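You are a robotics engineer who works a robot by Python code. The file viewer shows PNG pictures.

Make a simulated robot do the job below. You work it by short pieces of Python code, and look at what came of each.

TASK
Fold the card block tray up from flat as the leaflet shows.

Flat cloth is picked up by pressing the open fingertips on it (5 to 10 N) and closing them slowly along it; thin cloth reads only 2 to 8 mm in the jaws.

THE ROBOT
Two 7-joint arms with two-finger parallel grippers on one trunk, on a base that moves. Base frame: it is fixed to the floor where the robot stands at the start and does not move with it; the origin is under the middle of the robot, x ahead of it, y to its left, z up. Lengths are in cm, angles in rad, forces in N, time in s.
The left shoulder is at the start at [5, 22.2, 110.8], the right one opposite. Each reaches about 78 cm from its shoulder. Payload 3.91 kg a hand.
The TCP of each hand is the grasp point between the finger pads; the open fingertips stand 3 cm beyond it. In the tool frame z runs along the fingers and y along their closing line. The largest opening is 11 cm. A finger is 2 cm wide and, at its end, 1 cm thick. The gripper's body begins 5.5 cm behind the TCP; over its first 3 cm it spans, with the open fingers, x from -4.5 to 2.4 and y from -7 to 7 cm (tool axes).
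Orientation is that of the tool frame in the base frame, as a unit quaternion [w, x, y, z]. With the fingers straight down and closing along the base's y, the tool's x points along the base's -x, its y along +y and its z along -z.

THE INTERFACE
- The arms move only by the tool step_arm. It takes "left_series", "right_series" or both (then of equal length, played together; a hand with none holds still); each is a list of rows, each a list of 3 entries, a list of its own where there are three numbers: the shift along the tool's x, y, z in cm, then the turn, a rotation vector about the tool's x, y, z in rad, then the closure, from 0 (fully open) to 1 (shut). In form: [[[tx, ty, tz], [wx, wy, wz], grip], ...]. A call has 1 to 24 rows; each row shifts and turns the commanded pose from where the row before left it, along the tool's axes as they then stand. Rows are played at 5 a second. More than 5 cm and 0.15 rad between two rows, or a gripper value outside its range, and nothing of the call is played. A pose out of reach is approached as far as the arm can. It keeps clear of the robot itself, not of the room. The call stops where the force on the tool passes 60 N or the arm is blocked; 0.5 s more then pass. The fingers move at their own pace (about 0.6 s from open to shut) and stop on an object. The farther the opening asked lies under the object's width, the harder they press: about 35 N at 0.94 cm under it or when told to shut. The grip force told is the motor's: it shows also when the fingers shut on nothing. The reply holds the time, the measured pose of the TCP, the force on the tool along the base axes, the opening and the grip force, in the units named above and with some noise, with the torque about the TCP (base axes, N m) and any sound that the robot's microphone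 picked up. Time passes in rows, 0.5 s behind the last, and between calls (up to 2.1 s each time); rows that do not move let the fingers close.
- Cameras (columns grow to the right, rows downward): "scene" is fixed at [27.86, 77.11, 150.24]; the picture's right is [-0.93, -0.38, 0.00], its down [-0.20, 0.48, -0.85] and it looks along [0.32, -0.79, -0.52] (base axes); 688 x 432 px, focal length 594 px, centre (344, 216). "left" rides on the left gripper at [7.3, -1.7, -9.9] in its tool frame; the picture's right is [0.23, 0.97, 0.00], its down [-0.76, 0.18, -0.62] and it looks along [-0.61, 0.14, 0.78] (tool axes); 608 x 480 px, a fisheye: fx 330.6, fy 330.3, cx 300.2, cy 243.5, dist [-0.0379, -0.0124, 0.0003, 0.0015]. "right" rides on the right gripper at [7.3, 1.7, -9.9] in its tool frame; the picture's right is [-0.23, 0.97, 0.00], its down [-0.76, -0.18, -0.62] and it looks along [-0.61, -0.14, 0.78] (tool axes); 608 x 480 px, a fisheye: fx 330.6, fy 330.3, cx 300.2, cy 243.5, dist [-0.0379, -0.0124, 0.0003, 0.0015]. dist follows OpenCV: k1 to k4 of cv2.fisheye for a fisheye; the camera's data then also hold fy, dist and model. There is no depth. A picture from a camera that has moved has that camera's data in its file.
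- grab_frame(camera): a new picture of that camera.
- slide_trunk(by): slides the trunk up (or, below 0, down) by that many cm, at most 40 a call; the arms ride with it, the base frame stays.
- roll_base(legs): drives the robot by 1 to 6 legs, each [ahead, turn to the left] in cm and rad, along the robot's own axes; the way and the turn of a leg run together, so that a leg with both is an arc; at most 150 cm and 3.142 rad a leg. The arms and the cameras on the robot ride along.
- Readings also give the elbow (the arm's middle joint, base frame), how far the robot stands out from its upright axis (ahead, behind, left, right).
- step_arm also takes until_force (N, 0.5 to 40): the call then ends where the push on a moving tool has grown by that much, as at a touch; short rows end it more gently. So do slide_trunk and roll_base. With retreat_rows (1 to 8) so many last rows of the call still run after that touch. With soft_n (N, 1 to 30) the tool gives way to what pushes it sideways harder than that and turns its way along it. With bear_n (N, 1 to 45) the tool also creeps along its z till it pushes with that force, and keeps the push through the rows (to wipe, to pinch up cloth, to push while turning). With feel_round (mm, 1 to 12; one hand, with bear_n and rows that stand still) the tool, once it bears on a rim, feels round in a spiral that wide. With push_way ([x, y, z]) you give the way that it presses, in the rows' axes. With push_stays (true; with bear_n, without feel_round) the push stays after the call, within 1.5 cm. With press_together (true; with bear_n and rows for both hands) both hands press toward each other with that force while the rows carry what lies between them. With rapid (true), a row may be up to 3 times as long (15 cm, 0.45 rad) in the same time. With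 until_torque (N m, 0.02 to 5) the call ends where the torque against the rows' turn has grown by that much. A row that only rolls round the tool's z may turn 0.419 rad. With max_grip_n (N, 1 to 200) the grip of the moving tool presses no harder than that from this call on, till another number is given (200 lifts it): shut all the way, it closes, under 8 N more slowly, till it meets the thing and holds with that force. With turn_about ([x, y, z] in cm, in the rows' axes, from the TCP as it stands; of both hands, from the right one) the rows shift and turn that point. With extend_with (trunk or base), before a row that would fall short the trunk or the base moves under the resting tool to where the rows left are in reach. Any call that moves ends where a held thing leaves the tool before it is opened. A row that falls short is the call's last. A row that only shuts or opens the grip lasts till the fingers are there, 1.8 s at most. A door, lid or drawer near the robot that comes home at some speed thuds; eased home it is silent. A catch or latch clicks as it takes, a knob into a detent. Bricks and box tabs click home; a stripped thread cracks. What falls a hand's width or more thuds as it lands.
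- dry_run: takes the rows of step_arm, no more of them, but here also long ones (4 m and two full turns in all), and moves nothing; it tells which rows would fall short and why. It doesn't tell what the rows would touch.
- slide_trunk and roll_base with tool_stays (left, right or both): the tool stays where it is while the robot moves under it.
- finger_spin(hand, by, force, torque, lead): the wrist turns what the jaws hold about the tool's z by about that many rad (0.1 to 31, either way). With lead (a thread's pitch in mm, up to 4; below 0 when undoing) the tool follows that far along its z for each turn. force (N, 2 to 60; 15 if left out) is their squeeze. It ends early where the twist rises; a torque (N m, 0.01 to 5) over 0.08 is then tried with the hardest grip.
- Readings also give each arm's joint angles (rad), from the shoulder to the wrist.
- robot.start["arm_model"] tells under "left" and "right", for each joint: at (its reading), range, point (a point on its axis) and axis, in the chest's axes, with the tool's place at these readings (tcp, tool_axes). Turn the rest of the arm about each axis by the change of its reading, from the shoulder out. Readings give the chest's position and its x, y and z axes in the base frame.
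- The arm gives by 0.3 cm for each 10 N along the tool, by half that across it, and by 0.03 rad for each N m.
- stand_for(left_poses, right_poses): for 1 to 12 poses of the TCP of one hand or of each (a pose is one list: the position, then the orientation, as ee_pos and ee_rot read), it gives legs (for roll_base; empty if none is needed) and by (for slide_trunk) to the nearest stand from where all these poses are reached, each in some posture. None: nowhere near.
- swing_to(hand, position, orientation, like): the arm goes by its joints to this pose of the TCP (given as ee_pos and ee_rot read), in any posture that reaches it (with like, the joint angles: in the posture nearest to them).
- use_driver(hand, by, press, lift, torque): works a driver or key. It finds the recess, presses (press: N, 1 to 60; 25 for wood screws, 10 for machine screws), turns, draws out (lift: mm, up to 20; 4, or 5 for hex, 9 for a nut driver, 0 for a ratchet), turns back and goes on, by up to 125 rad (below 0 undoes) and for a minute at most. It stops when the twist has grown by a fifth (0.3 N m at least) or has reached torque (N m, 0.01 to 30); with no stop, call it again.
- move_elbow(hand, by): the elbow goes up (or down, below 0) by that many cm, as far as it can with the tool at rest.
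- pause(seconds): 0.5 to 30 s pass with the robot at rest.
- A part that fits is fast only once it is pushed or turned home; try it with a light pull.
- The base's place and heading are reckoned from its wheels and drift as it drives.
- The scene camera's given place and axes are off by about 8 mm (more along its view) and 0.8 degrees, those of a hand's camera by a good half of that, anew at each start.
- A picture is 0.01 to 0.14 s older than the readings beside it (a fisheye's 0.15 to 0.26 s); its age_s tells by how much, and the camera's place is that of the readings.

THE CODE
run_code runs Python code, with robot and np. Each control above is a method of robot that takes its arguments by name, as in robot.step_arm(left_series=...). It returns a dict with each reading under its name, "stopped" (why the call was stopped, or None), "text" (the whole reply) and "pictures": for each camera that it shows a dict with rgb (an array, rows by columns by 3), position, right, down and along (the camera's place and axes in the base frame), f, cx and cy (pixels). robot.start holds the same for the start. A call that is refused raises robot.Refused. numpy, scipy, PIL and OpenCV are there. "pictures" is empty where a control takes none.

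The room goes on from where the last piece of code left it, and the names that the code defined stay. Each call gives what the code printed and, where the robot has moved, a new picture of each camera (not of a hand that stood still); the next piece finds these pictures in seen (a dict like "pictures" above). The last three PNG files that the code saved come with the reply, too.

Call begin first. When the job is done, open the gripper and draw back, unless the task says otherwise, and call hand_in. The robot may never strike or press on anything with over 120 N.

Request:
begin()

```text
The code runs in /workdir/runs/start0.
t: 0.0
left_ee_pos: [46.45, 3.81, 106.8]
left_ee_rot: [0.0, -0.001, 1.0, 0.0]
left_ft_force: [0.7, 0.8, 0.0]
left_moment: [-0.01, 0.0, -0.02]
left_grip_width: 11.0
left_finger_force: 0.0
left_joint angles: [1.866, 0.279, -1.494, 1.379, -1.318, 1.775, -2.004]
left_elbow: [32.85, 28.56, 119.43]
right_ee_pos: [28.75, -28.27, 108.08]
right_ee_rot: [0.0, 0.001, 1.0, -0.001]
right_ft_force: [0.4, 1.0, 0.4]
right_moment: [-0.03, 0.0, -0.02]
right_grip_width: 11.0
right_finger_force: 0.0
right_joint angles: [-0.12, 2.018, 0.593, 2.227, -0.946, 1.625, -2.302]
right_elbow: [8.39, -48.6, 124.41]
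trunk travel left (down, up): [-35.0, 13.2]
robot x, y, heading: [-0.19, -0.02, 0.001]
stands out: [50.9, 29.3, 34.7, 55.8]
chest position: [0.02, -0.07, 110.77]
chest axes: [[1.0, 0.0, 0.0], [0.0, 1.0, 0.0], [0.0, 0.0, 1.0]]
at 0 s; pictures: scene, right, left
```

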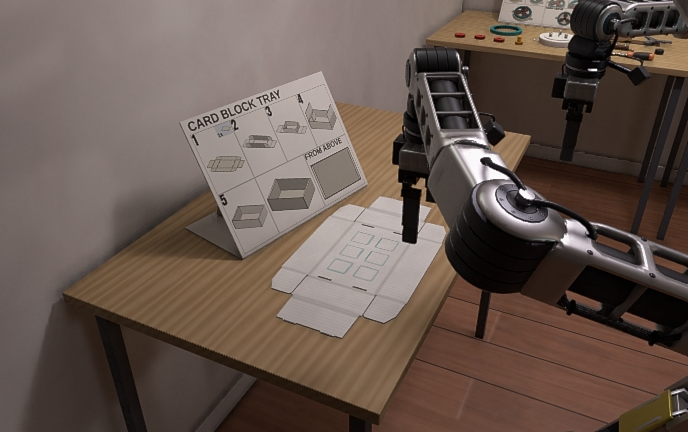

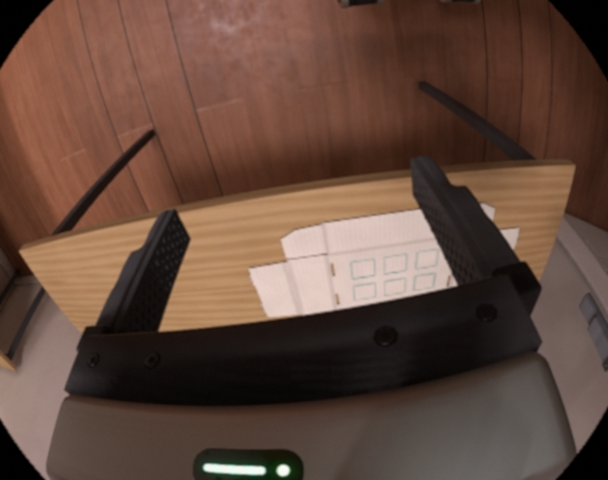

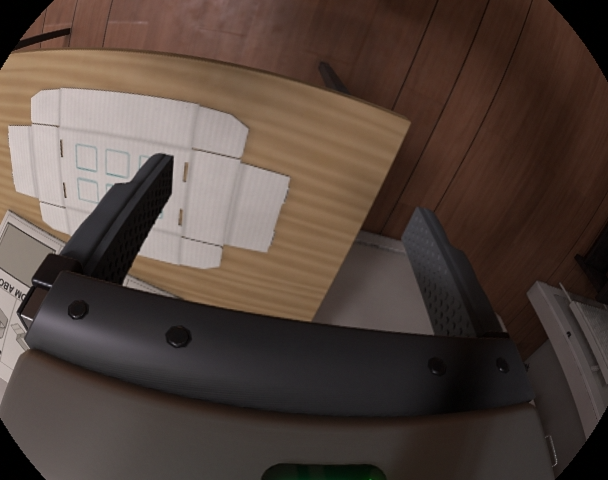

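```python
from PIL import Image
import cv2
s=robot.start
print(s.keys())
for k,p in s['pictures'].items():
    print(k,{a:b for a,b in p.items() if a!='rgb'})
print(s['arm_model'])
im=Image.fromarray(s['pictures']['scene']['rgb'])
im.crop((170,60,380,270)).resize((1260,1260),Image.LANCZOS).save('leaf.png')
im.crop((260,180,460,350)).resize((1200,1020),Image.LANCZOS).save('blank.png')
```

```text
dict_keys(['stopped', 'text', 't', 'left_ee_pos', 'left_ee_rot', 'left_ft_force', 'left_moment', 'left_grip_width', 'left_finger_force', 'left_joint angles', 'left_elbow', 'right_ee_pos', 'right_ee_rot', 'right_ft_force', 'right_moment', 'right_grip_width', 'right_finger_force', 'right_joint angles', 'right_elbow', 'trunk travel left (down, up)', 'robot x, y, heading', 'stands out', 'chest position', 'chest axes', 'pictures', 'arm_model'])
scene {'position': array([ 27.86,  77.11, 150.24]), 'right': array([-0.9253, -0.3791,  0.    ]), 'down': array([-0.1971,  0.4812, -0.8542]), 'along': array([ 0.3238, -0.7904, -0.52  ]), 'f': 593.5, 'cx': 344.0, 'cy': 216.0, 'age_s': 0.058}
right {'position': array([ 21.58, -26.75, 117.89]), 'right': array([0.2296, 0.9733, 0.0017]), 'down': array([ 0.7599, -0.1804,  0.6245]), 'along': array([ 0.6082, -0.1421, -0.781 ]), 'f': 330.6, 'cx': 300.2, 'cy': 243.5, 'fy': 330.3, 'dist': array([-0.0379, -0.0124,  0.0003,  0.0015]), 'model': 'fisheye', 'age_s': 0.152}
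left {'position': array([ 39.21,   2.05, 116.75]), 'right': array([-0.2287,  0.9735, -0.0015]), 'down': array([0.7608, 0.1797, 0.6235]), 'along': array([ 0.6072,  0.1415, -0.7818]), 'f': 330.6, 'cx': 300.2, 'cy': 243.5, 'fy': 330.3, 'dist': array([-0.0379, -0.0124,  0.0003,  0.0015]), 'model': 'fisheye', 'age_s': 0.181}
{'left': {'at': [1.86593, 0.2789, -1.49453, 1.37881, -1.3179, 1.77517, -2.00311], 'range': [[-1.15192, 2.96706], [-0.40143, 2.56563], [-2.56563, 2.56563], [0.03491, 2.51327], [-2.86234, 2.86234], [-2.00713, 2.00713], [-3.00197, 3.00197]], 'point': [[5.0, 15.78, 0.0], [5.0, 22.22, 0.0], [13.21, 24.68, 2.5], [32.85, 28.5, 8.63], [38.36, 21.22, 10.99], [46.42, 3.82, 14.97], [46.42, 3.82, 9.47]], 'axis': [[0.0, -1.0, 0.0], [-0.2909, 0.0, 0.9568], [-0.9198, -0.2754, -0.2796], [0.3101, -0.0732, -0.9479], [-0.4116, 0.8884, -0.2032], [0.9073, 0.4204, 0.0004], [-0.0004, 0.0001, 1.0]], 'slides': [False, False, False, False, False, False, False], 'tcp': [46.43, 3.82, -4.03], 'tool_axes': [[-1.0, -0.0017, -0.0004], [-0.0017, 1.0, -0.0001], [0.0004, -0.0001, -1.0]]}, 'right': {'at': [-0.12095, 2.01743, 0.59376, 2.22791, -0.94614, 1.62543, -2.30174], 'range': [[-1.15192, 2.96706], [-0.40143, 2.56563], [-2.56563, 2.56563], [0.03491, 2.51327], [-2.86234, 2.86234], [-2.00713, 2.00713], [-3.00197, 3.00197]], 'point': [[5.0, -15.78, 0.0], [5.0, -22.22, 0.0], [5.47, -30.28, 3.83], [8.32, -48.58, 13.56], [15.63, -42.87, 15.24], [28.71, -28.34, 16.33], [28.72, -28.34, 10.83]], 'axis': [[0.0, -1.0, 0.0], [-0.9927, 0.0, 0.1206], [0.0521, -0.9019, 0.4287], [-0.4652, 0.358, 0.8096], [0.6678, 0.7422, 0.0556], [-0.7434, 0.6689, -0.0005], [0.0009, 0.0003, -1.0]], 'slides': [False, False, False, False, False, False, False], 'tcp': [28.73, -28.33, -2.67], 'tool_axes': [[-1.0, 0.0017, -0.0009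], [0.0017, 1.0, 0.0003], [0.0009, 0.0003, -1.0]]}}
at 0 s; pictures: leaf.png, blank.png
```

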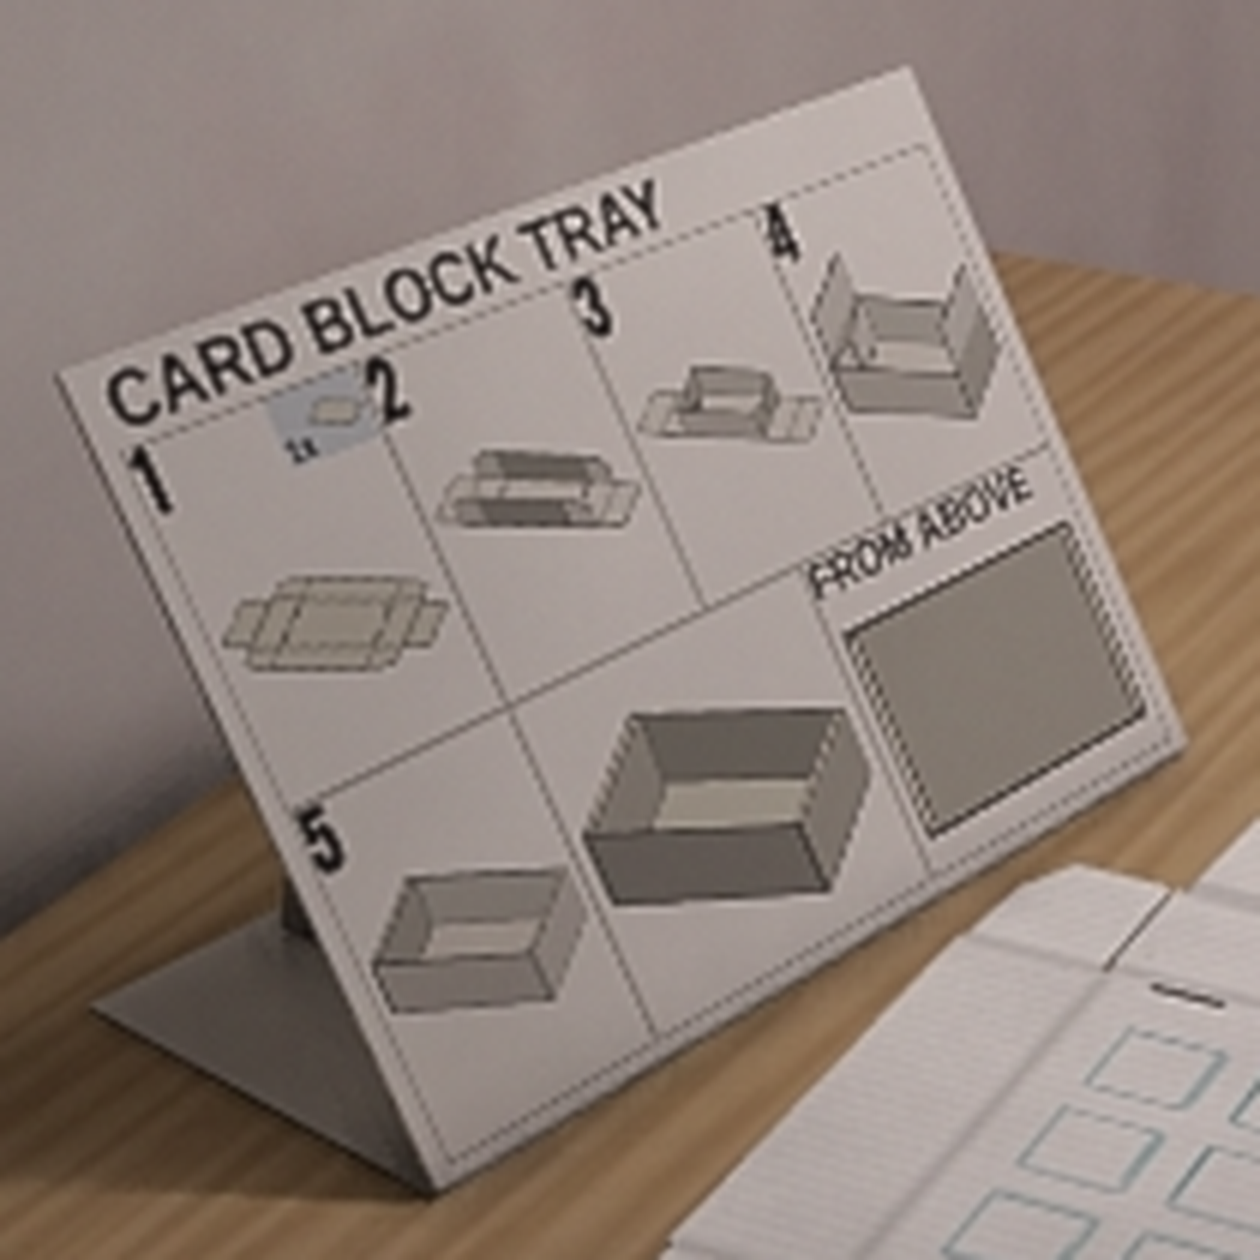

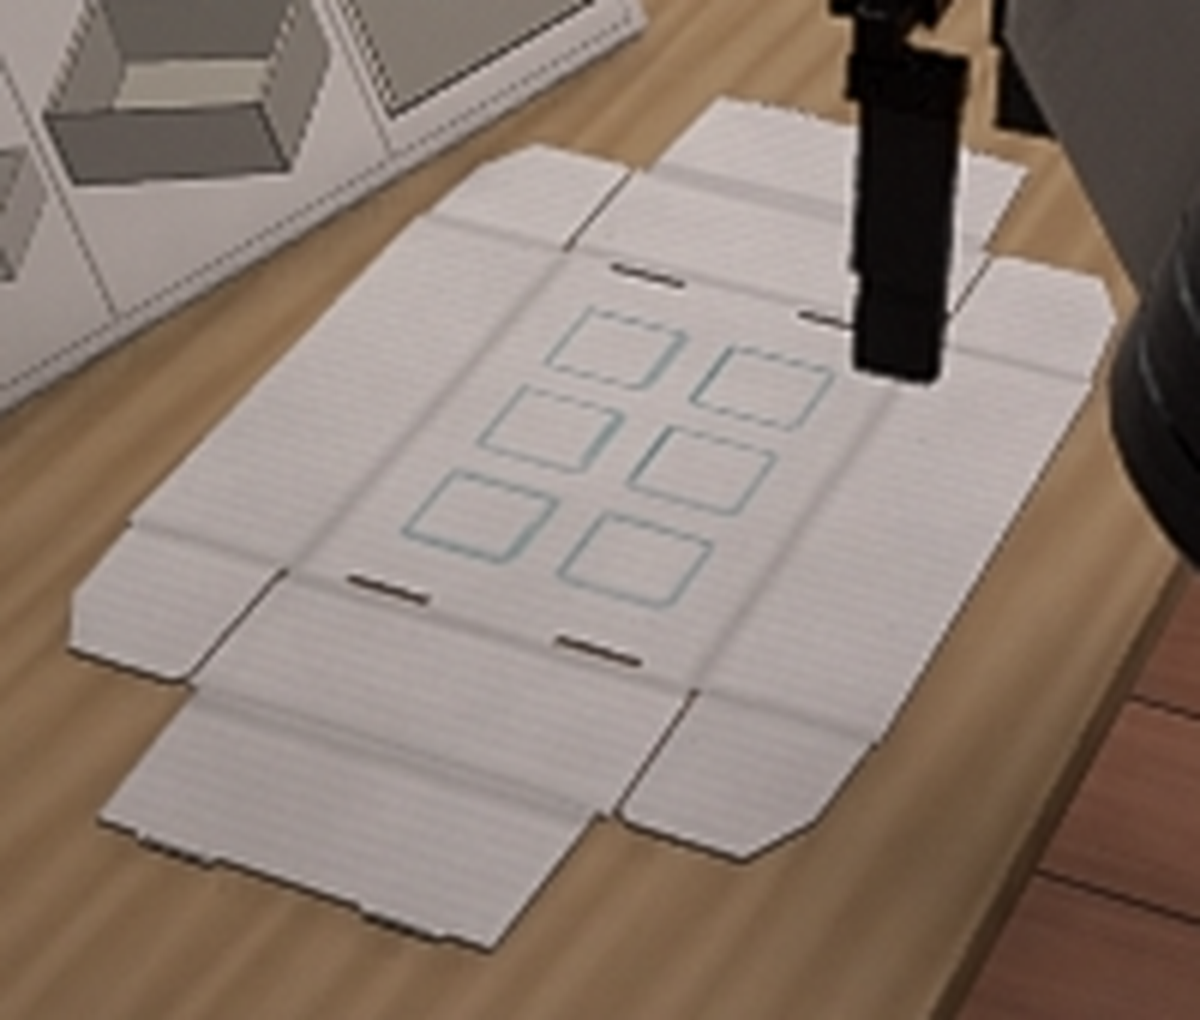

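```python
from scipy.spatial.transform import Rotation as Rot, Slerp
np.set_printoptions(precision=3,suppress=True)
def ray(p,u,v):
    if p.get('model')=='fisheye':
        K=np.array([[p['f'],0,p['cx']],[0,p['fy'],p['cy']],[0,0,1.]])
        x=(u-p['cx'])/p['f']; y=(v-p['cy'])/p['fy']; td=np.hypot(x,y); k=p['dist']; t=td
        for i in range(20): t=td/(1+k[0]*t**2+k[1]*t**4+k[2]*t**6+k[3]*t**8)
        d=np.array([x/td*np.sin(t),y/td*np.sin(t),np.cos(t)])
    else:
        d=np.array([(u-p['cx'])/p['f'],(v-p['cy'])/p['f'],1.])
    w=d[0]*p['right']+d[1]*p['down']+d[2]*p['along']
    return np.array(p['position']),w/np.linalg.norm(w)
def proj(p,X):
    X=np.asarray(X,float); d=X-p['position']
    x=d@p['right'];y=d@p['down'];z=d@p['along']
    if p.get('model')=='fisheye':
        r=np.hypot(x,y)+1e-9;t=np.arctan2(r,z);k=p['dist'];td=t*(1+k[0]*t**2+k[1]*t**4+k[2]*t**6+k[3]*t**8)
        return np.stack([p['cx']+p['f']*td*x/r,p['cy']+p['fy']*td*y/r],-1)
    return np.stack([p['cx']+p['f']*x/z,p['cy']+p['f']*y/z],-1)
def onz(p,u,v,z):
    o,d=ray(p,u,v); return o+d*(z-o[2])/d[2]
def tri(obs):
    A=np.zeros((3,3));b=np.zeros(3);rs=[]
    for p,u,v in obs:
        o,d=ray(p,u,v);M=np.eye(3)-np.outer(d,d);A+=M;b+=M@o;rs.append((o,M))
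    X=np.linalg.solve(A,b)
    return X,[round(np.linalg.norm(M@(X-o)),2) for o,M in rs]
def ortho(p,z,x0,x1,y0,y1,s=20,fn=None,grid=5):
    # image: up=+x, left=+y
    xs=x1-(np.arange(int((x1-x0)*s))+.5)/s; ys=y1-(np.arange(int((y1-y0)*s))+.5)/s
    X,Y=np.meshgrid(xs,ys,indexing='ij'); P=np.stack([X,Y,np.full_like(X,z)],-1)
    uv=proj(p,P).astype(np.float32)
    im=cv2.remap(p['rgb'],uv[...,0],uv[...,1],cv2.INTER_CUBIC)
    if grid:
        for x in np.arange(np.ceil(x0/grid)*grid,x1,grid):
            for y in np.arange(np.ceil(y0/grid)*grid,y1,grid):
                cv2.drawMarker(im,(int((y1-y)*s),int((x1-x)*s)),(255,0,0),cv2.MARKER_CROSS,7,1)
            cv2.putText(im,'%g'%x,(2,int((x1-x)*s)+4),0,0.45,(255,255,0),1)
        for y in np.arange(np.ceil(y0/grid)*grid,y1,grid):
            cv2.putText(im,'%g'%y,(int((y1-y)*s)-8,12),0,0.45,(255,255,0),1)
    if fn: Image.fromarray(im).save(fn)
    return im
P0=robot.start['pictures']
S,L,R=P0['scene'],P0['left'],P0['right']
print(tri([(S,381,414),(L,410,122),(R,574,163)]))
print(tri([(S,340.5,338),(L,290,177),(R,519,228)]))
print(tri([(S,276,317),(L,270,251)]))
print(tri([(S,431,209),(L,8,127),(R,250,268)]))
print(tri([(S,531,135),(R,21,245)]))
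```

```text
(array([46.683, 17.919, 77.273]), [np.float64(0.66), np.float64(0.73), np.float64(0.22)])
(array([58.384,  5.175, 77.828]), [np.float64(0.43), np.float64(0.42), np.float64(0.06)])
(array([71.103,  4.919, 78.297]), [np.float64(0.35), np.float64(0.35)])
(array([ 55.19 , -43.054,  78.734]), [np.float64(0.62), np.float64(0.64), np.float64(0.04)])
(array([ 37.688, -88.495,  81.48 ]), [np.float64(0.34), np.float64(0.34)])
at 0 s; pictures: none, as the robot has not moved
```

```python
a=ortho(S,77.8,35,100,-55,25,14,'o1.png');a=ortho(L,77.8,35,100,-55,25,14,'o2.png');a=ortho(R,77.8,35,100,-55,25,14,'o3.png')
```

```text
at 0 s; pictures: o1.png, o2.png, o3.png
```

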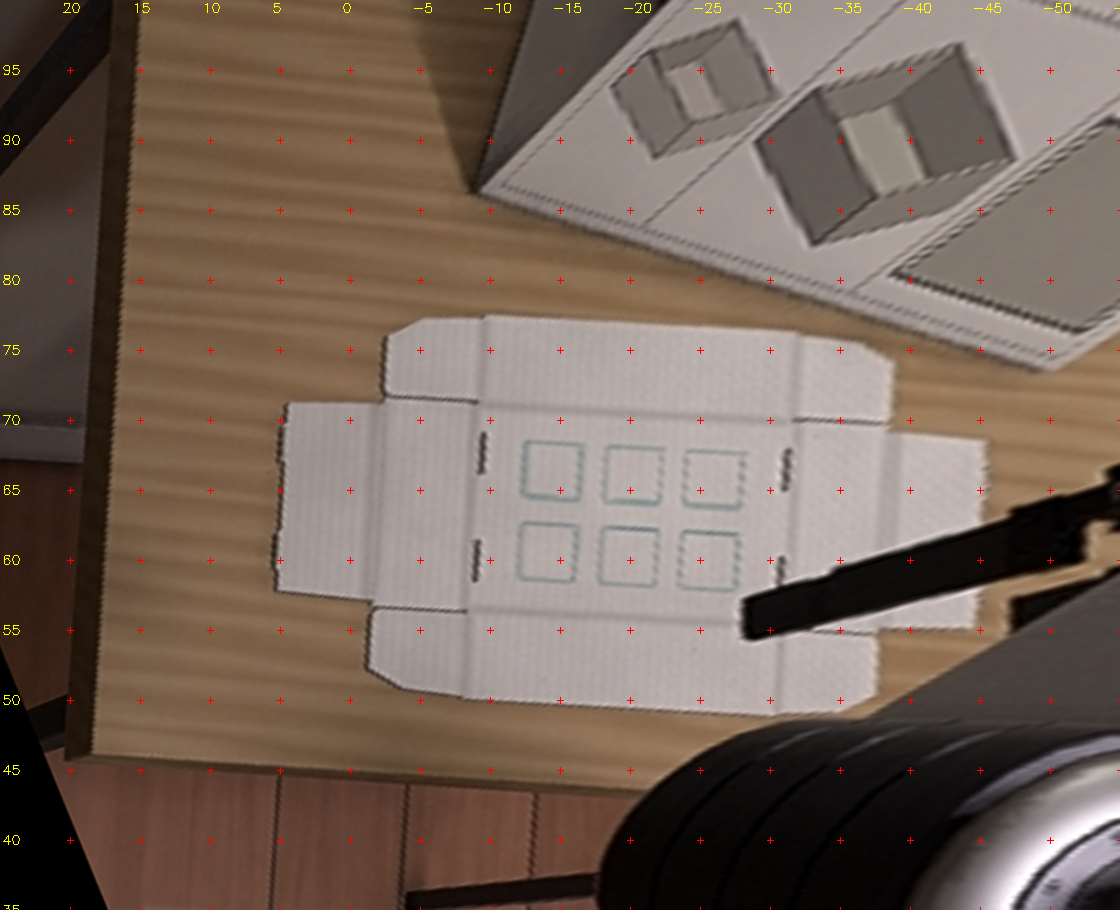

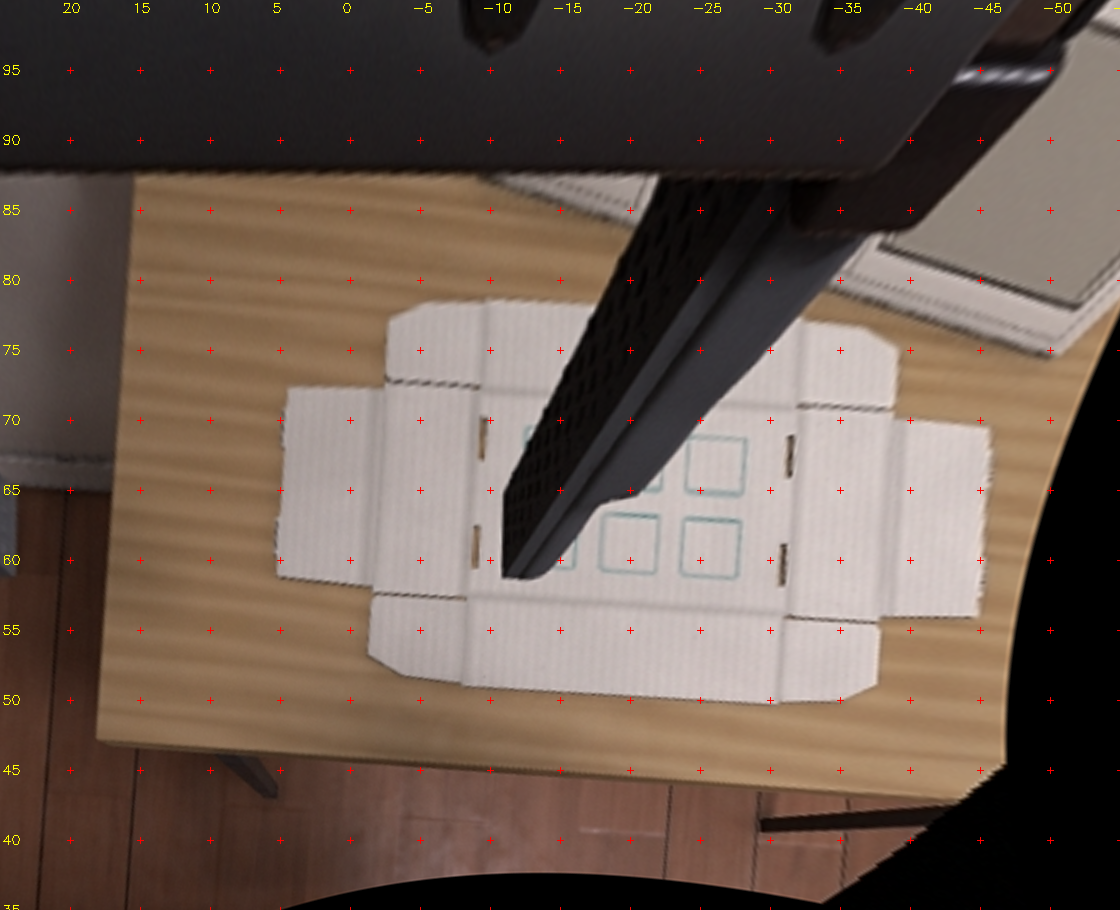

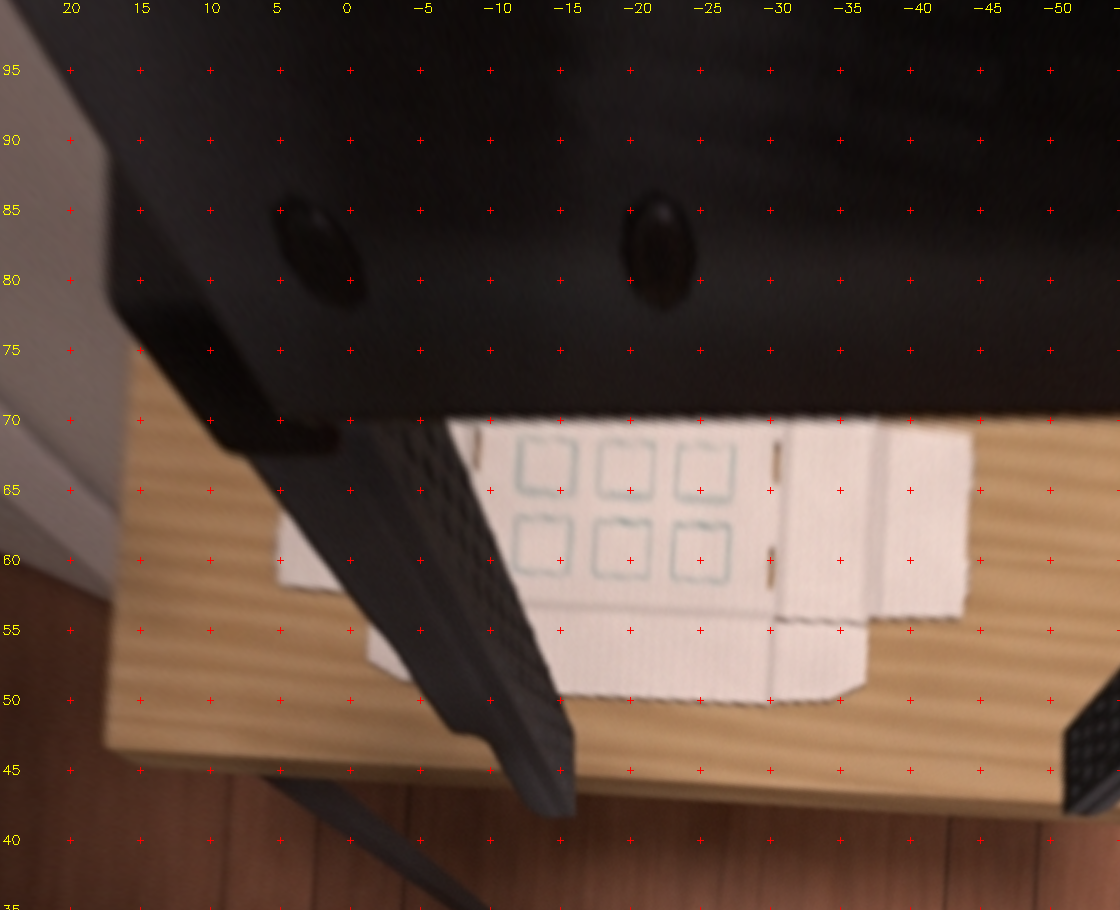

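```python
def q2R(q): return Rot.from_quat([q[1],q[2],q[3],q[0]]).as_matrix()
def R2q(M):
    q=Rot.from_matrix(M).as_quat(); return [float(q[3]),float(q[0]),float(q[1]),float(q[2])]
def Rz(a): return Rot.from_euler('z',a,degrees=True).as_matrix()
def Ry(a): return Rot.from_euler('y',a,degrees=True).as_matrix()
def Rx(a): return Rot.from_euler('x',a,degrees=True).as_matrix()
RD=np.diag([-1.,1,-1])
last=dict(robot.start); cmd={}; grip={'left':0.,'right':0.}
def meas(h): return np.array(last[h+'_ee_pos'],float),q2R(last[h+'_ee_rot'])
def sync(*hs):
    for h in hs or ('left','right'): cmd[h]=meas(h)
sync()
def upd(r):
    for k,v in r.items():
        if k!='pictures': last[k]=v
    return r
def rep(r=None):
    r=r or last
    for h in ('left','right'):
        p,M=meas(h)
        print(h[0].upper(),p,'d',(p-cmd[h][0]).round(2),'z',M[:,2].round(2),'y',M[:,1].round(2),'F',last[h+'_ft_force'],'w',last[h+'_grip_width'],last[h+'_finger_force'])
    extra=[l for l in r['text'].split('\n') if not any(l.startswith(k) for k in ('t:','left_','right_','trunk t','robot x','stands','chest'))]
    if r.get('stopped') or extra: print('  stopped:',r.get('stopped'),extra)
def interp(a,b,step=2.5,astep=0.12,n=None):
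    (p0,M0),(p1,M1)=a,b
    p1=np.array(p1,float)
    rv=Rot.from_matrix(M0.T@M1).as_rotvec()
    if n is None: n=max(1,int(np.ceil(max(np.linalg.norm(p1-p0)/step,np.linalg.norm(rv)/astep))))
    return [(p0+(p1-p0)*(i/n),M0@Rot.from_rotvec(rv*i/n).as_matrix()) for i in range(1,n+1)]
def torows(c,poses,g):
    rows=[];p,M=c
    for i,(p1,M1) in enumerate(poses):
        gi=g[i] if hasattr(g,'__len__') else g
        rows.append([[float(x) for x in M.T@(np.array(p1)-p)],[float(x) for x in Rot.from_matrix(M.T@M1).as_rotvec()],float(gi)])
        p,M=np.array(p1,float),M1
    return rows
def play(left=None,right=None,gl=None,gr=None,quiet=False,**kw):
    ser={'left':left,'right':right}; gs={'left':gl,'right':gr}
    hs=[h for h in ser if ser[h] is not None]
    n=max(len(ser[h]) for h in hs)
    for h in hs:
        ser[h]=list(ser[h])+[ser[h][-1]]*(n-len(ser[h]))
        g=gs[h] if gs[h] is not None else grip[h]
        gs[h]=(list(g)+[g[-1]]*(n-len(g))) if hasattr(g,'__len__') else [g]*n
    for i in range(0,n,24):
        a={h+'_series':torows(cmd[h],ser[h][i:i+24],gs[h][i:i+24]) for h in hs}
        r=upd(robot.step_arm(**a,**kw))
        for h in hs:
            cmd[h]=(np.array(ser[h][i:i+24][-1][0],float),ser[h][i:i+24][-1][1]); grip[h]=gs[h][i:i+24][-1]
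        if r['stopped'] or 'bear_n' in kw:
            sync(*hs); break
    if not quiet: rep(r)
    return r
def go(h,p=None,M=None,g=None,step=2.5,astep=0.12,n=None,hold=0,**kw):
    p=cmd[h][0] if p is None else np.array(p,float); M=cmd[h][1] if M is None else M
    ps=interp(cmd[h],(p,M),step,astep,n); ps+= [ps[-1]]*hold
    return play(**{h:ps,'g'+h[0]:g},**kw)
def rel(h,d,**kw): return go(h,cmd[h][0]+np.array(d,float),**kw)
def dry(h,*poses):
    r=robot.dry_run(**{h+'_series':torows(cmd[h],poses,grip[h])}); print(r['text'][:900]); return r
def pic(c):
    r=robot.grab_frame(camera=c); return r['pictures'][c]
def save(p,fn,box=None,k=2):
    im=Image.fromarray(p['rgb'])
    if box: im=im.crop(box)
    im.resize((int(im.width*k),int(im.height*k)),Image.LANCZOS).save(fn)
print(onz(R,360,6,0),onz(R,460,2,0),onz(R,422,86,0),onz(R,152,133,0),onz(L,325,65,0))
r=go('right',[32,-28,108],Ry(35)@RD)
print(r['text'])
```

```text
[18.064 -4.973  0.   ] [17.732 33.783  0.   ] [51.324 12.583  0.   ] [ 44.896 -92.655   0.   ] [51.566 13.524  0.   ]
L [ 46.46   3.81 106.79] d [ 0.01  0.   -0.01] z [ 0.  0. -1.] y [-0.  1.  0.] F [1.2, -1.0, 0.6] w 11.0 0.0
R [ 32.02 -28.04 107.99] d [ 0.02 -0.04 -0.01] z [-0.58  0.01 -0.82] y [0.   1.   0.01] F [0.9, 0.0, -0.1] w 11.0 0.0
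  stopped: None ["right joints allow a turn about the tool's z of: [5.76, -0.524]"]
t: 1.6
left_ee_pos: [46.46, 3.81, 106.79]
left_ee_rot: [0.0, -0.001, 1.0, 0.0]
left_ft_force: [1.2, -1.0, 0.6]
left_moment: [0.02, 0.05, 0.05]
left_grip_width: 11.0
left_finger_force: 0.0
left_joint angles: [1.866, 0.279, -1.494, 1.379, -1.318, 1.775, -2.004]
left_elbow: [32.85, 28.56, 119.43]
right_ee_pos: [32.02, -28.04, 107.99]
right_ee_rot: [-0.303, 0.001, 0.953, 0.003]
right_ft_force: [0.9, 0.0, -0.1]
right_moment: [0.0, 0.0, -0.02]
right_grip_width: 11.0
right_finger_force: 0.0
right_joint angles: [-0.567, 2.365, 0.611, 1.758, -0.606, 1.871, -2.548]
right_elbow: [18.22, -42.28, 128.68]
right joints allow a turn about the tool's z of: [5.76, -0.524]
trunk travel left (down, up): [-35.0, 13.2]
robot x, y, heading: [-0.19, -0.02, 0.001]
stands out: [51.0, 29.3, 34.7, 49.7]
chest position: [0.04, -0.07, 110.77]
chest axes: [[1.0, 0.0, -0.0002], [0.0, 1.0, 0.0], [0.0002, 0.0, 1.0]]
at 2 s; pictures: scene, right
```

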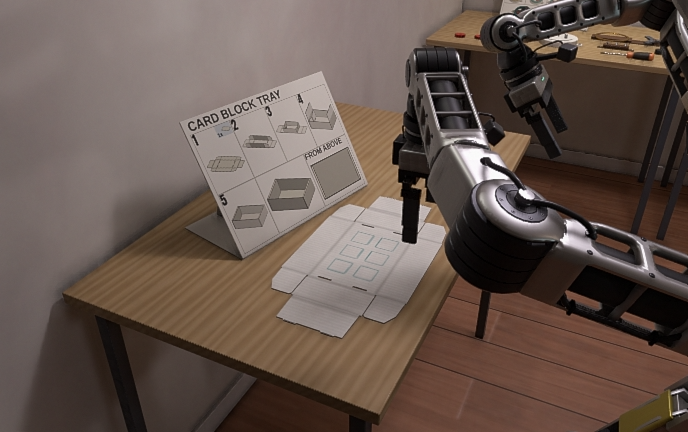

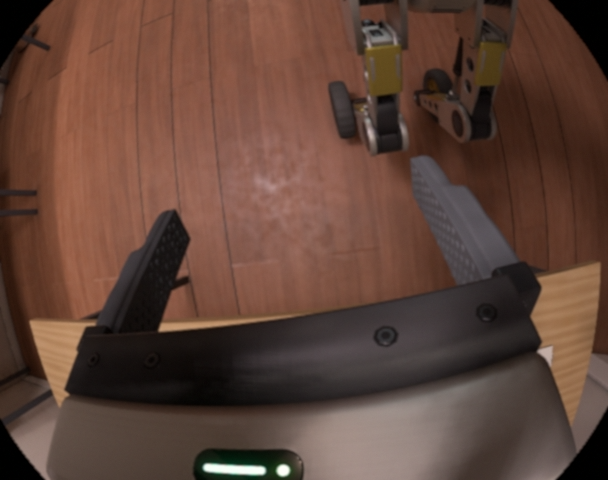

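```python
R1=seen['right']
print(tri([(R,360,6),(R1,387,153)]),tri([(R,460,2),(R1,480,141)]))
print(onz(R1,345,138,8),onz(R1,338,82,8))
def pose7(p,M): return [float(x) for x in p]+R2q(M)
try:
    print(robot.stand_for(left_poses=[pose7([64,-12,81],RD),pose7([78,-20,81],RD),pose7([50,-20,81],RD),pose7([64,6,81],Rz(-90)@RD)],
      right_poses=[pose7([64,-28,81],RD),pose7([78,-20,81],RD),pose7([50,-20,81],RD),pose7([64,-46,81],Rz(90)@RD)]))
except Exception as e: print(e)
```

```text
(array([ 19.6  , -14.395,  51.705]), [np.float64(0.13), np.float64(0.13)]) (array([19.293,  9.308, 48.639]), [np.float64(0.44), np.float64(0.44)])
[  3.944 -19.731   8.   ] [-17.851 -17.367   8.   ]
{'stopped': None, 'text': 'legs: [[0.0, -0.464], [33.54, 0.0], [0.0, 0.202]]\nby: 0.0', 'legs': [[0.0, -0.464], [33.54, 0.0], [0.0, 0.202]], 'by': 0.0, 'pictures': {}}
at 2 s; pictures: scene
```

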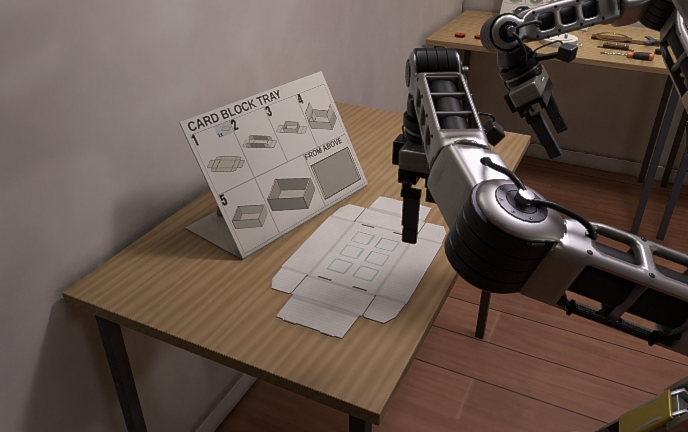

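```python
r=go('right',[33,-22,112],Ry(60)@RD)
R2=pic('right')
```

```text
L [ 46.45   3.78 106.8 ] d [ 0.   -0.03  0.  ] z [ 0.  0. -1.] y [-0.  1.  0.] F [0.0, -0.6, 0.3] w 11.0 0.1
R [ 32.41 -24.64 110.13] d [-0.59 -2.64 -1.87] z [-0.75  0.   -0.66] y [0. 1. 0.] F [0.7, -0.3, -0.6] w 11.0 0.0
  stopped: None ['right hand out of reach, approached as far as the arm can: row 3 (row 3: joint 2, 6 at its end (1 is at the shoulder); short by 1.4 cm and 0.087 rad)', "right joints allow a turn about the tool's z of: [5.585, -0.349]"]
at 3 s; pictures: scene, right
```

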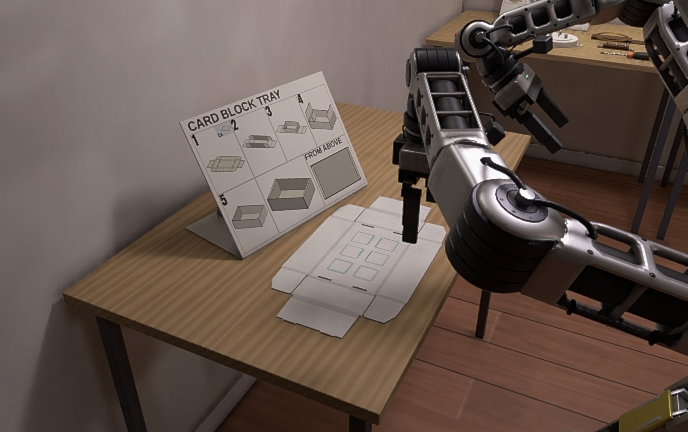

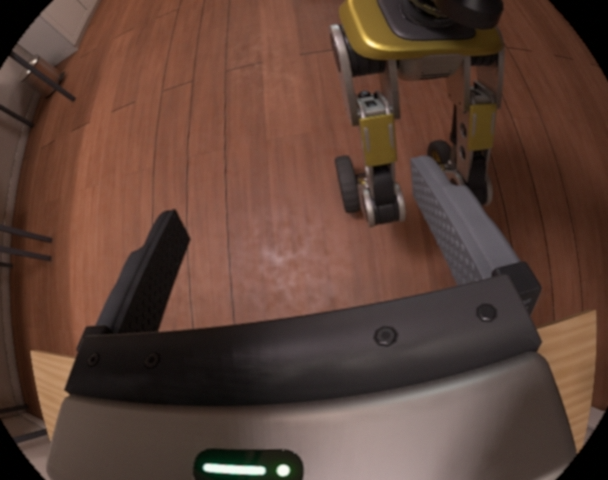

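```python
sync()
play(left=interp(cmd['left'],([38,20,106],RD),n=10),right=interp(cmd['right'],([38,-20,106],RD),n=10))
r=upd(robot.roll_base(legs=[[0,-0.733],[27,0],[0,0.676]]));sync();print(r['text'])
```

```text
L [ 38.04  20.   105.9 ] d [ 0.04  0.   -0.1 ] z [ 0. -0. -1.] y [-0.  1. -0.] F [-0.4, 0.1, -0.1] w 11.0 0.0
R [ 38.07 -19.88 106.13] d [0.07 0.12 0.13] z [-0.  0. -1.] y [-0.  1.  0.] F [0.7, 0.9, -0.9] w 11.0 0.0
  stopped: None ["left joints allow a turn about the tool's z of: [1.047, -5.411]", "right joints allow a turn about the tool's z of: [5.411, -0.873]"]
t: 11.1
left_ee_pos: [59.41, -0.1, 105.98]
left_ee_rot: [-0.001, 0.027, 1.0, 0.001]
left_ft_force: [0.6, 0.3, 0.2]
left_moment: [0.0, 0.01, -0.01]
left_grip_width: 11.0
left_finger_force: 0.0
left_joint angles: [1.85, 0.89, -1.417, 1.957, -1.258, 1.843, -2.016]
left_elbow: [46.97, 24.67, 116.71]
right_ee_pos: [57.19, -40.1, 106.31]
right_ee_rot: [-0.003, 0.027, 1.0, 0.0]
right_ft_force: [-0.2, -0.6, 0.7]
right_moment: [-0.01, 0.0, 0.03]
right_grip_width: 11.0
right_finger_force: 0.0
right_joint angles: [-0.583, 2.407, 0.838, 1.951, -0.92, 1.386, -2.258]
right_elbow: [36.98, -60.35, 129.59]
trunk travel left (down, up): [-35.0, 13.2]
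robot x, y, heading: [20.17, -18.15, -0.054]
stands out: [42.9, 29.3, 50.5, 48.3]
chest position: [20.38, -18.11, 110.85]
chest axes: [[0.9984, -0.0557, 0.0], [0.0557, 0.9984, 0.0], [0.0, 0.0, 1.0]]
at 11 s; pictures: scene, right, left
```

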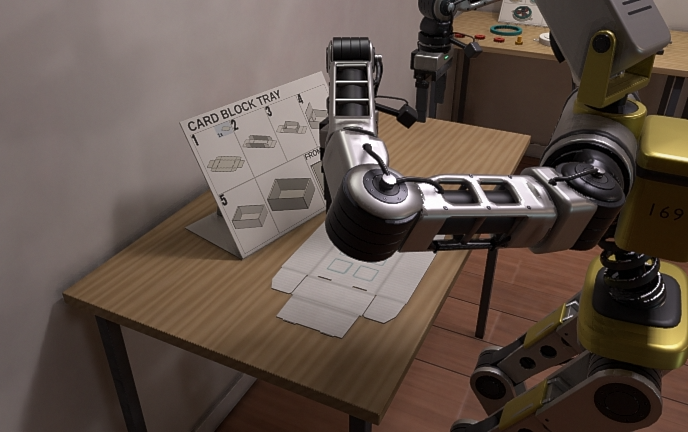

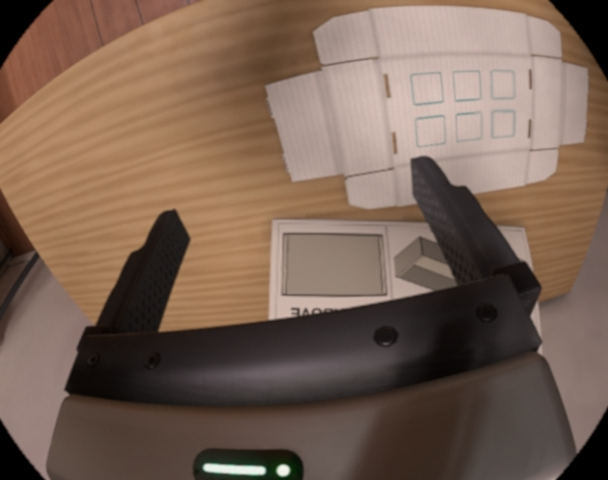

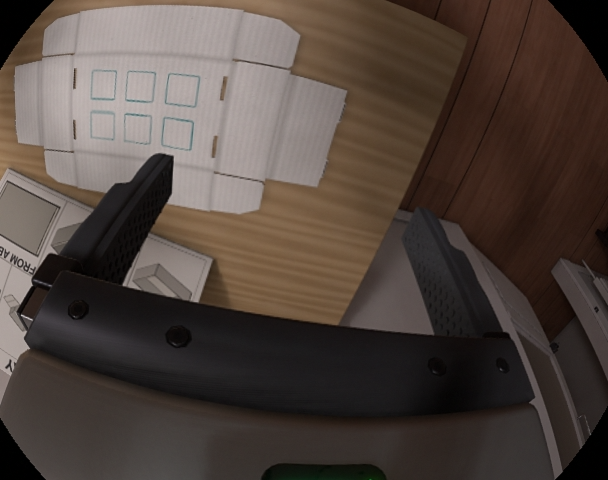

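```python
L3,R3=seen['left'],seen['right']
dry('left',(np.array([72,-18,104]),Rz(-20)@Ry(-65)@RD))
print(tri([(S,180,122),(L3,0,0)]) if 0 else '')
```

```text
every row is in reach
at 11 s; pictures: scene
```

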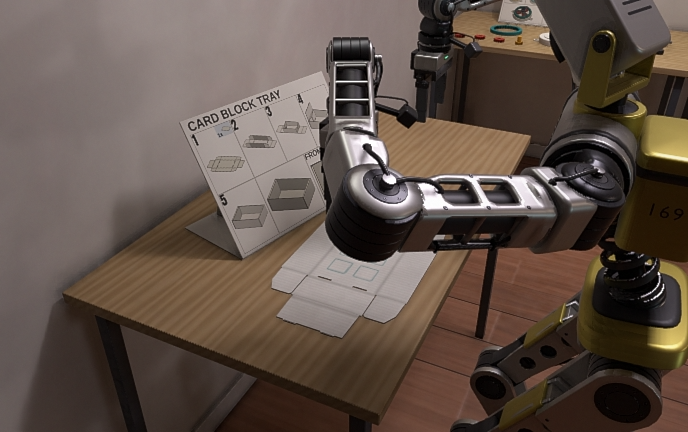

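```python
r=go('left',[72,-22,104],Rz(-20)@Ry(-55)@RD,g=0)
p=pic('left'); Lleaf=p
Image.fromarray(p['rgb'][::-1,::-1]).crop((0,100,608,480)).resize((1520,950),Image.LANCZOS).save('a.png')
```

```text
L [ 71.98 -22.16 103.96] d [-0.02 -0.16 -0.04] z [ 0.77 -0.28 -0.57] y [ 0.35  0.94 -0.  ] F [0.1, 0.2, 0.8] w 11.0 0.1
R [ 57.2  -40.08 106.32] d [0.01 0.02 0.01] z [-0.01 -0.   -1.  ] y [ 0.05  1.   -0.  ] F [0.1, 0.1, -0.2] w 11.0 0.1
  stopped: None ["left joints allow a turn about the tool's z of: [2.094, -5.411]"]
at 14 s; pictures: scene, left, a.png
```

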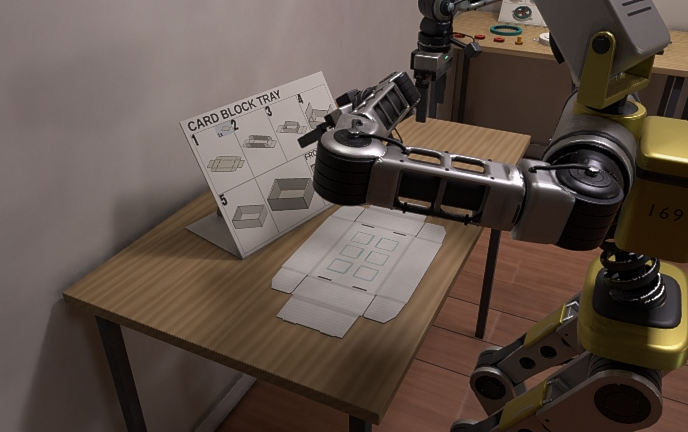

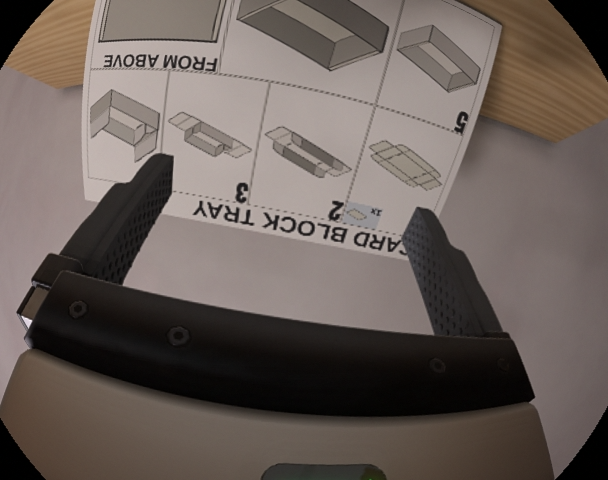

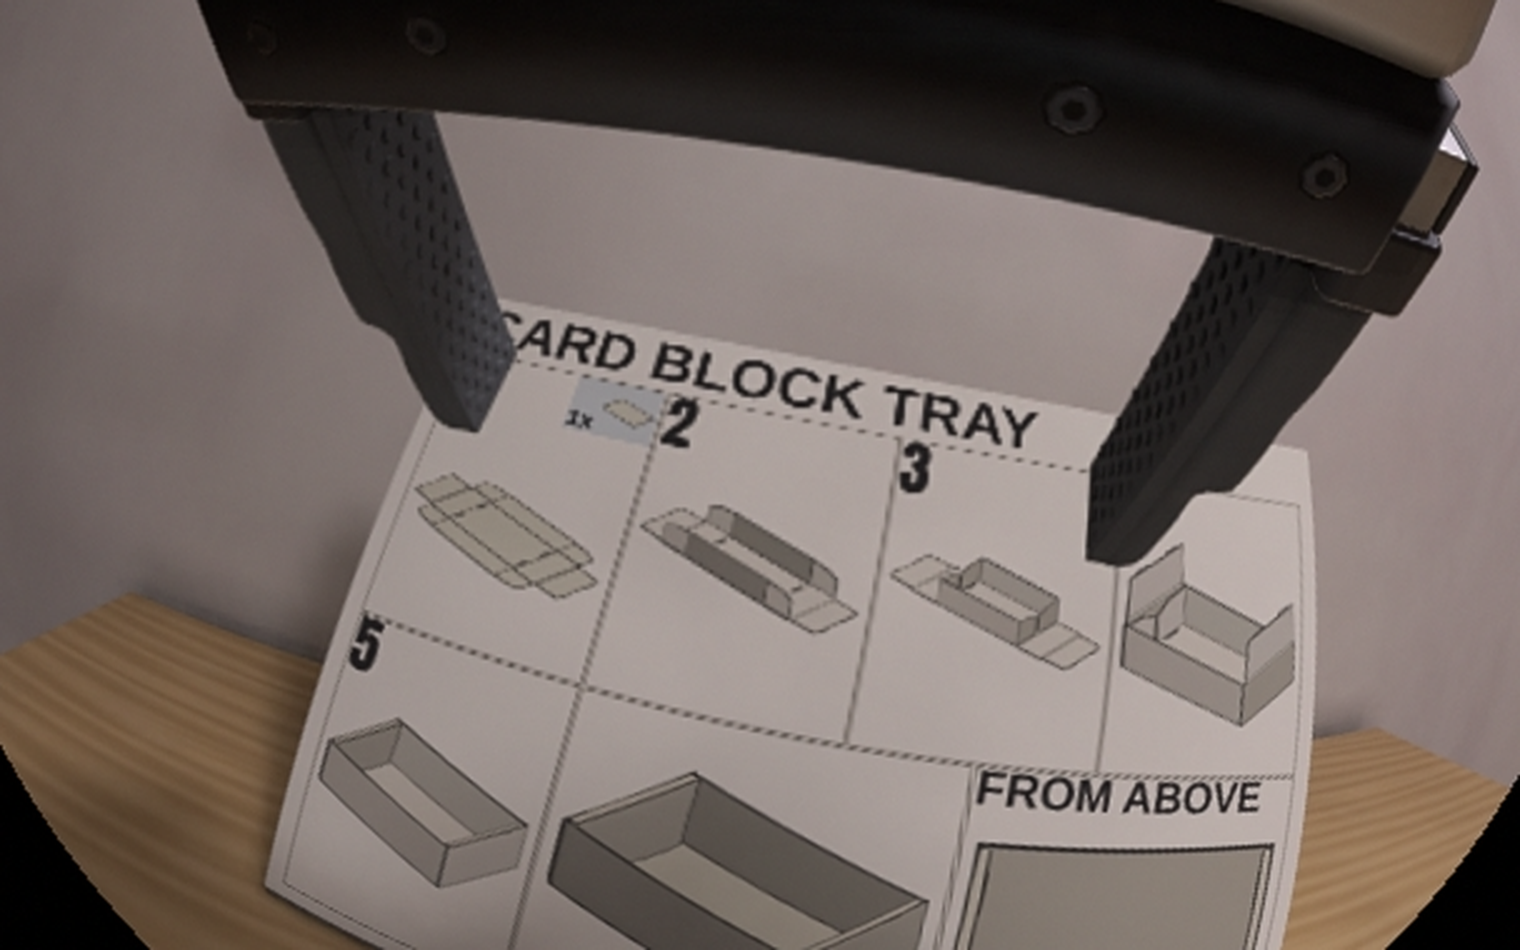

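```python
cal={'left':[],'right':[]}
def snap(h):
    upd(robot.pause(seconds=0.5)); p=pic(h); p['tcp']=meas(h); return p
go('right',[52,-52,104],RD,quiet=True)
for pos,M in [([66,-15,102],RD),([68,-10,95],RD),([66,-24,95],RD),([64,-24,100],Rz(45)@RD),([64,-14,100],Rz(90)@RD),([60,-12,98],Rz(135)@RD)]:
    r=go('left',pos,M,quiet=True)
    if 'out of reach' in r['text']: rep(r); sync('left')
    cal['left'].append(snap('left'))
rep()
Image.fromarray(np.vstack([np.hstack([p['rgb'] for p in cal['left'][i:i+3]]) for i in (0,3)])).save('a.png')
```

```text
L [ 59.96 -12.1   97.91] d [-0.04 -0.1  -0.09] z [-0.01 -0.   -1.  ] y [-0.71 -0.71  0.01] F [0.2, -0.6, -0.3] w 11.0 0.1
R [ 51.9  -52.11 103.85] d [-0.1  -0.11 -0.15] z [ 0.01  0.   -1.  ] y [-0.  1. -0.] F [0.4, -0.4, 0.0] w 11.0 0.0
at 29 s; pictures: scene, right, left, a.png
```

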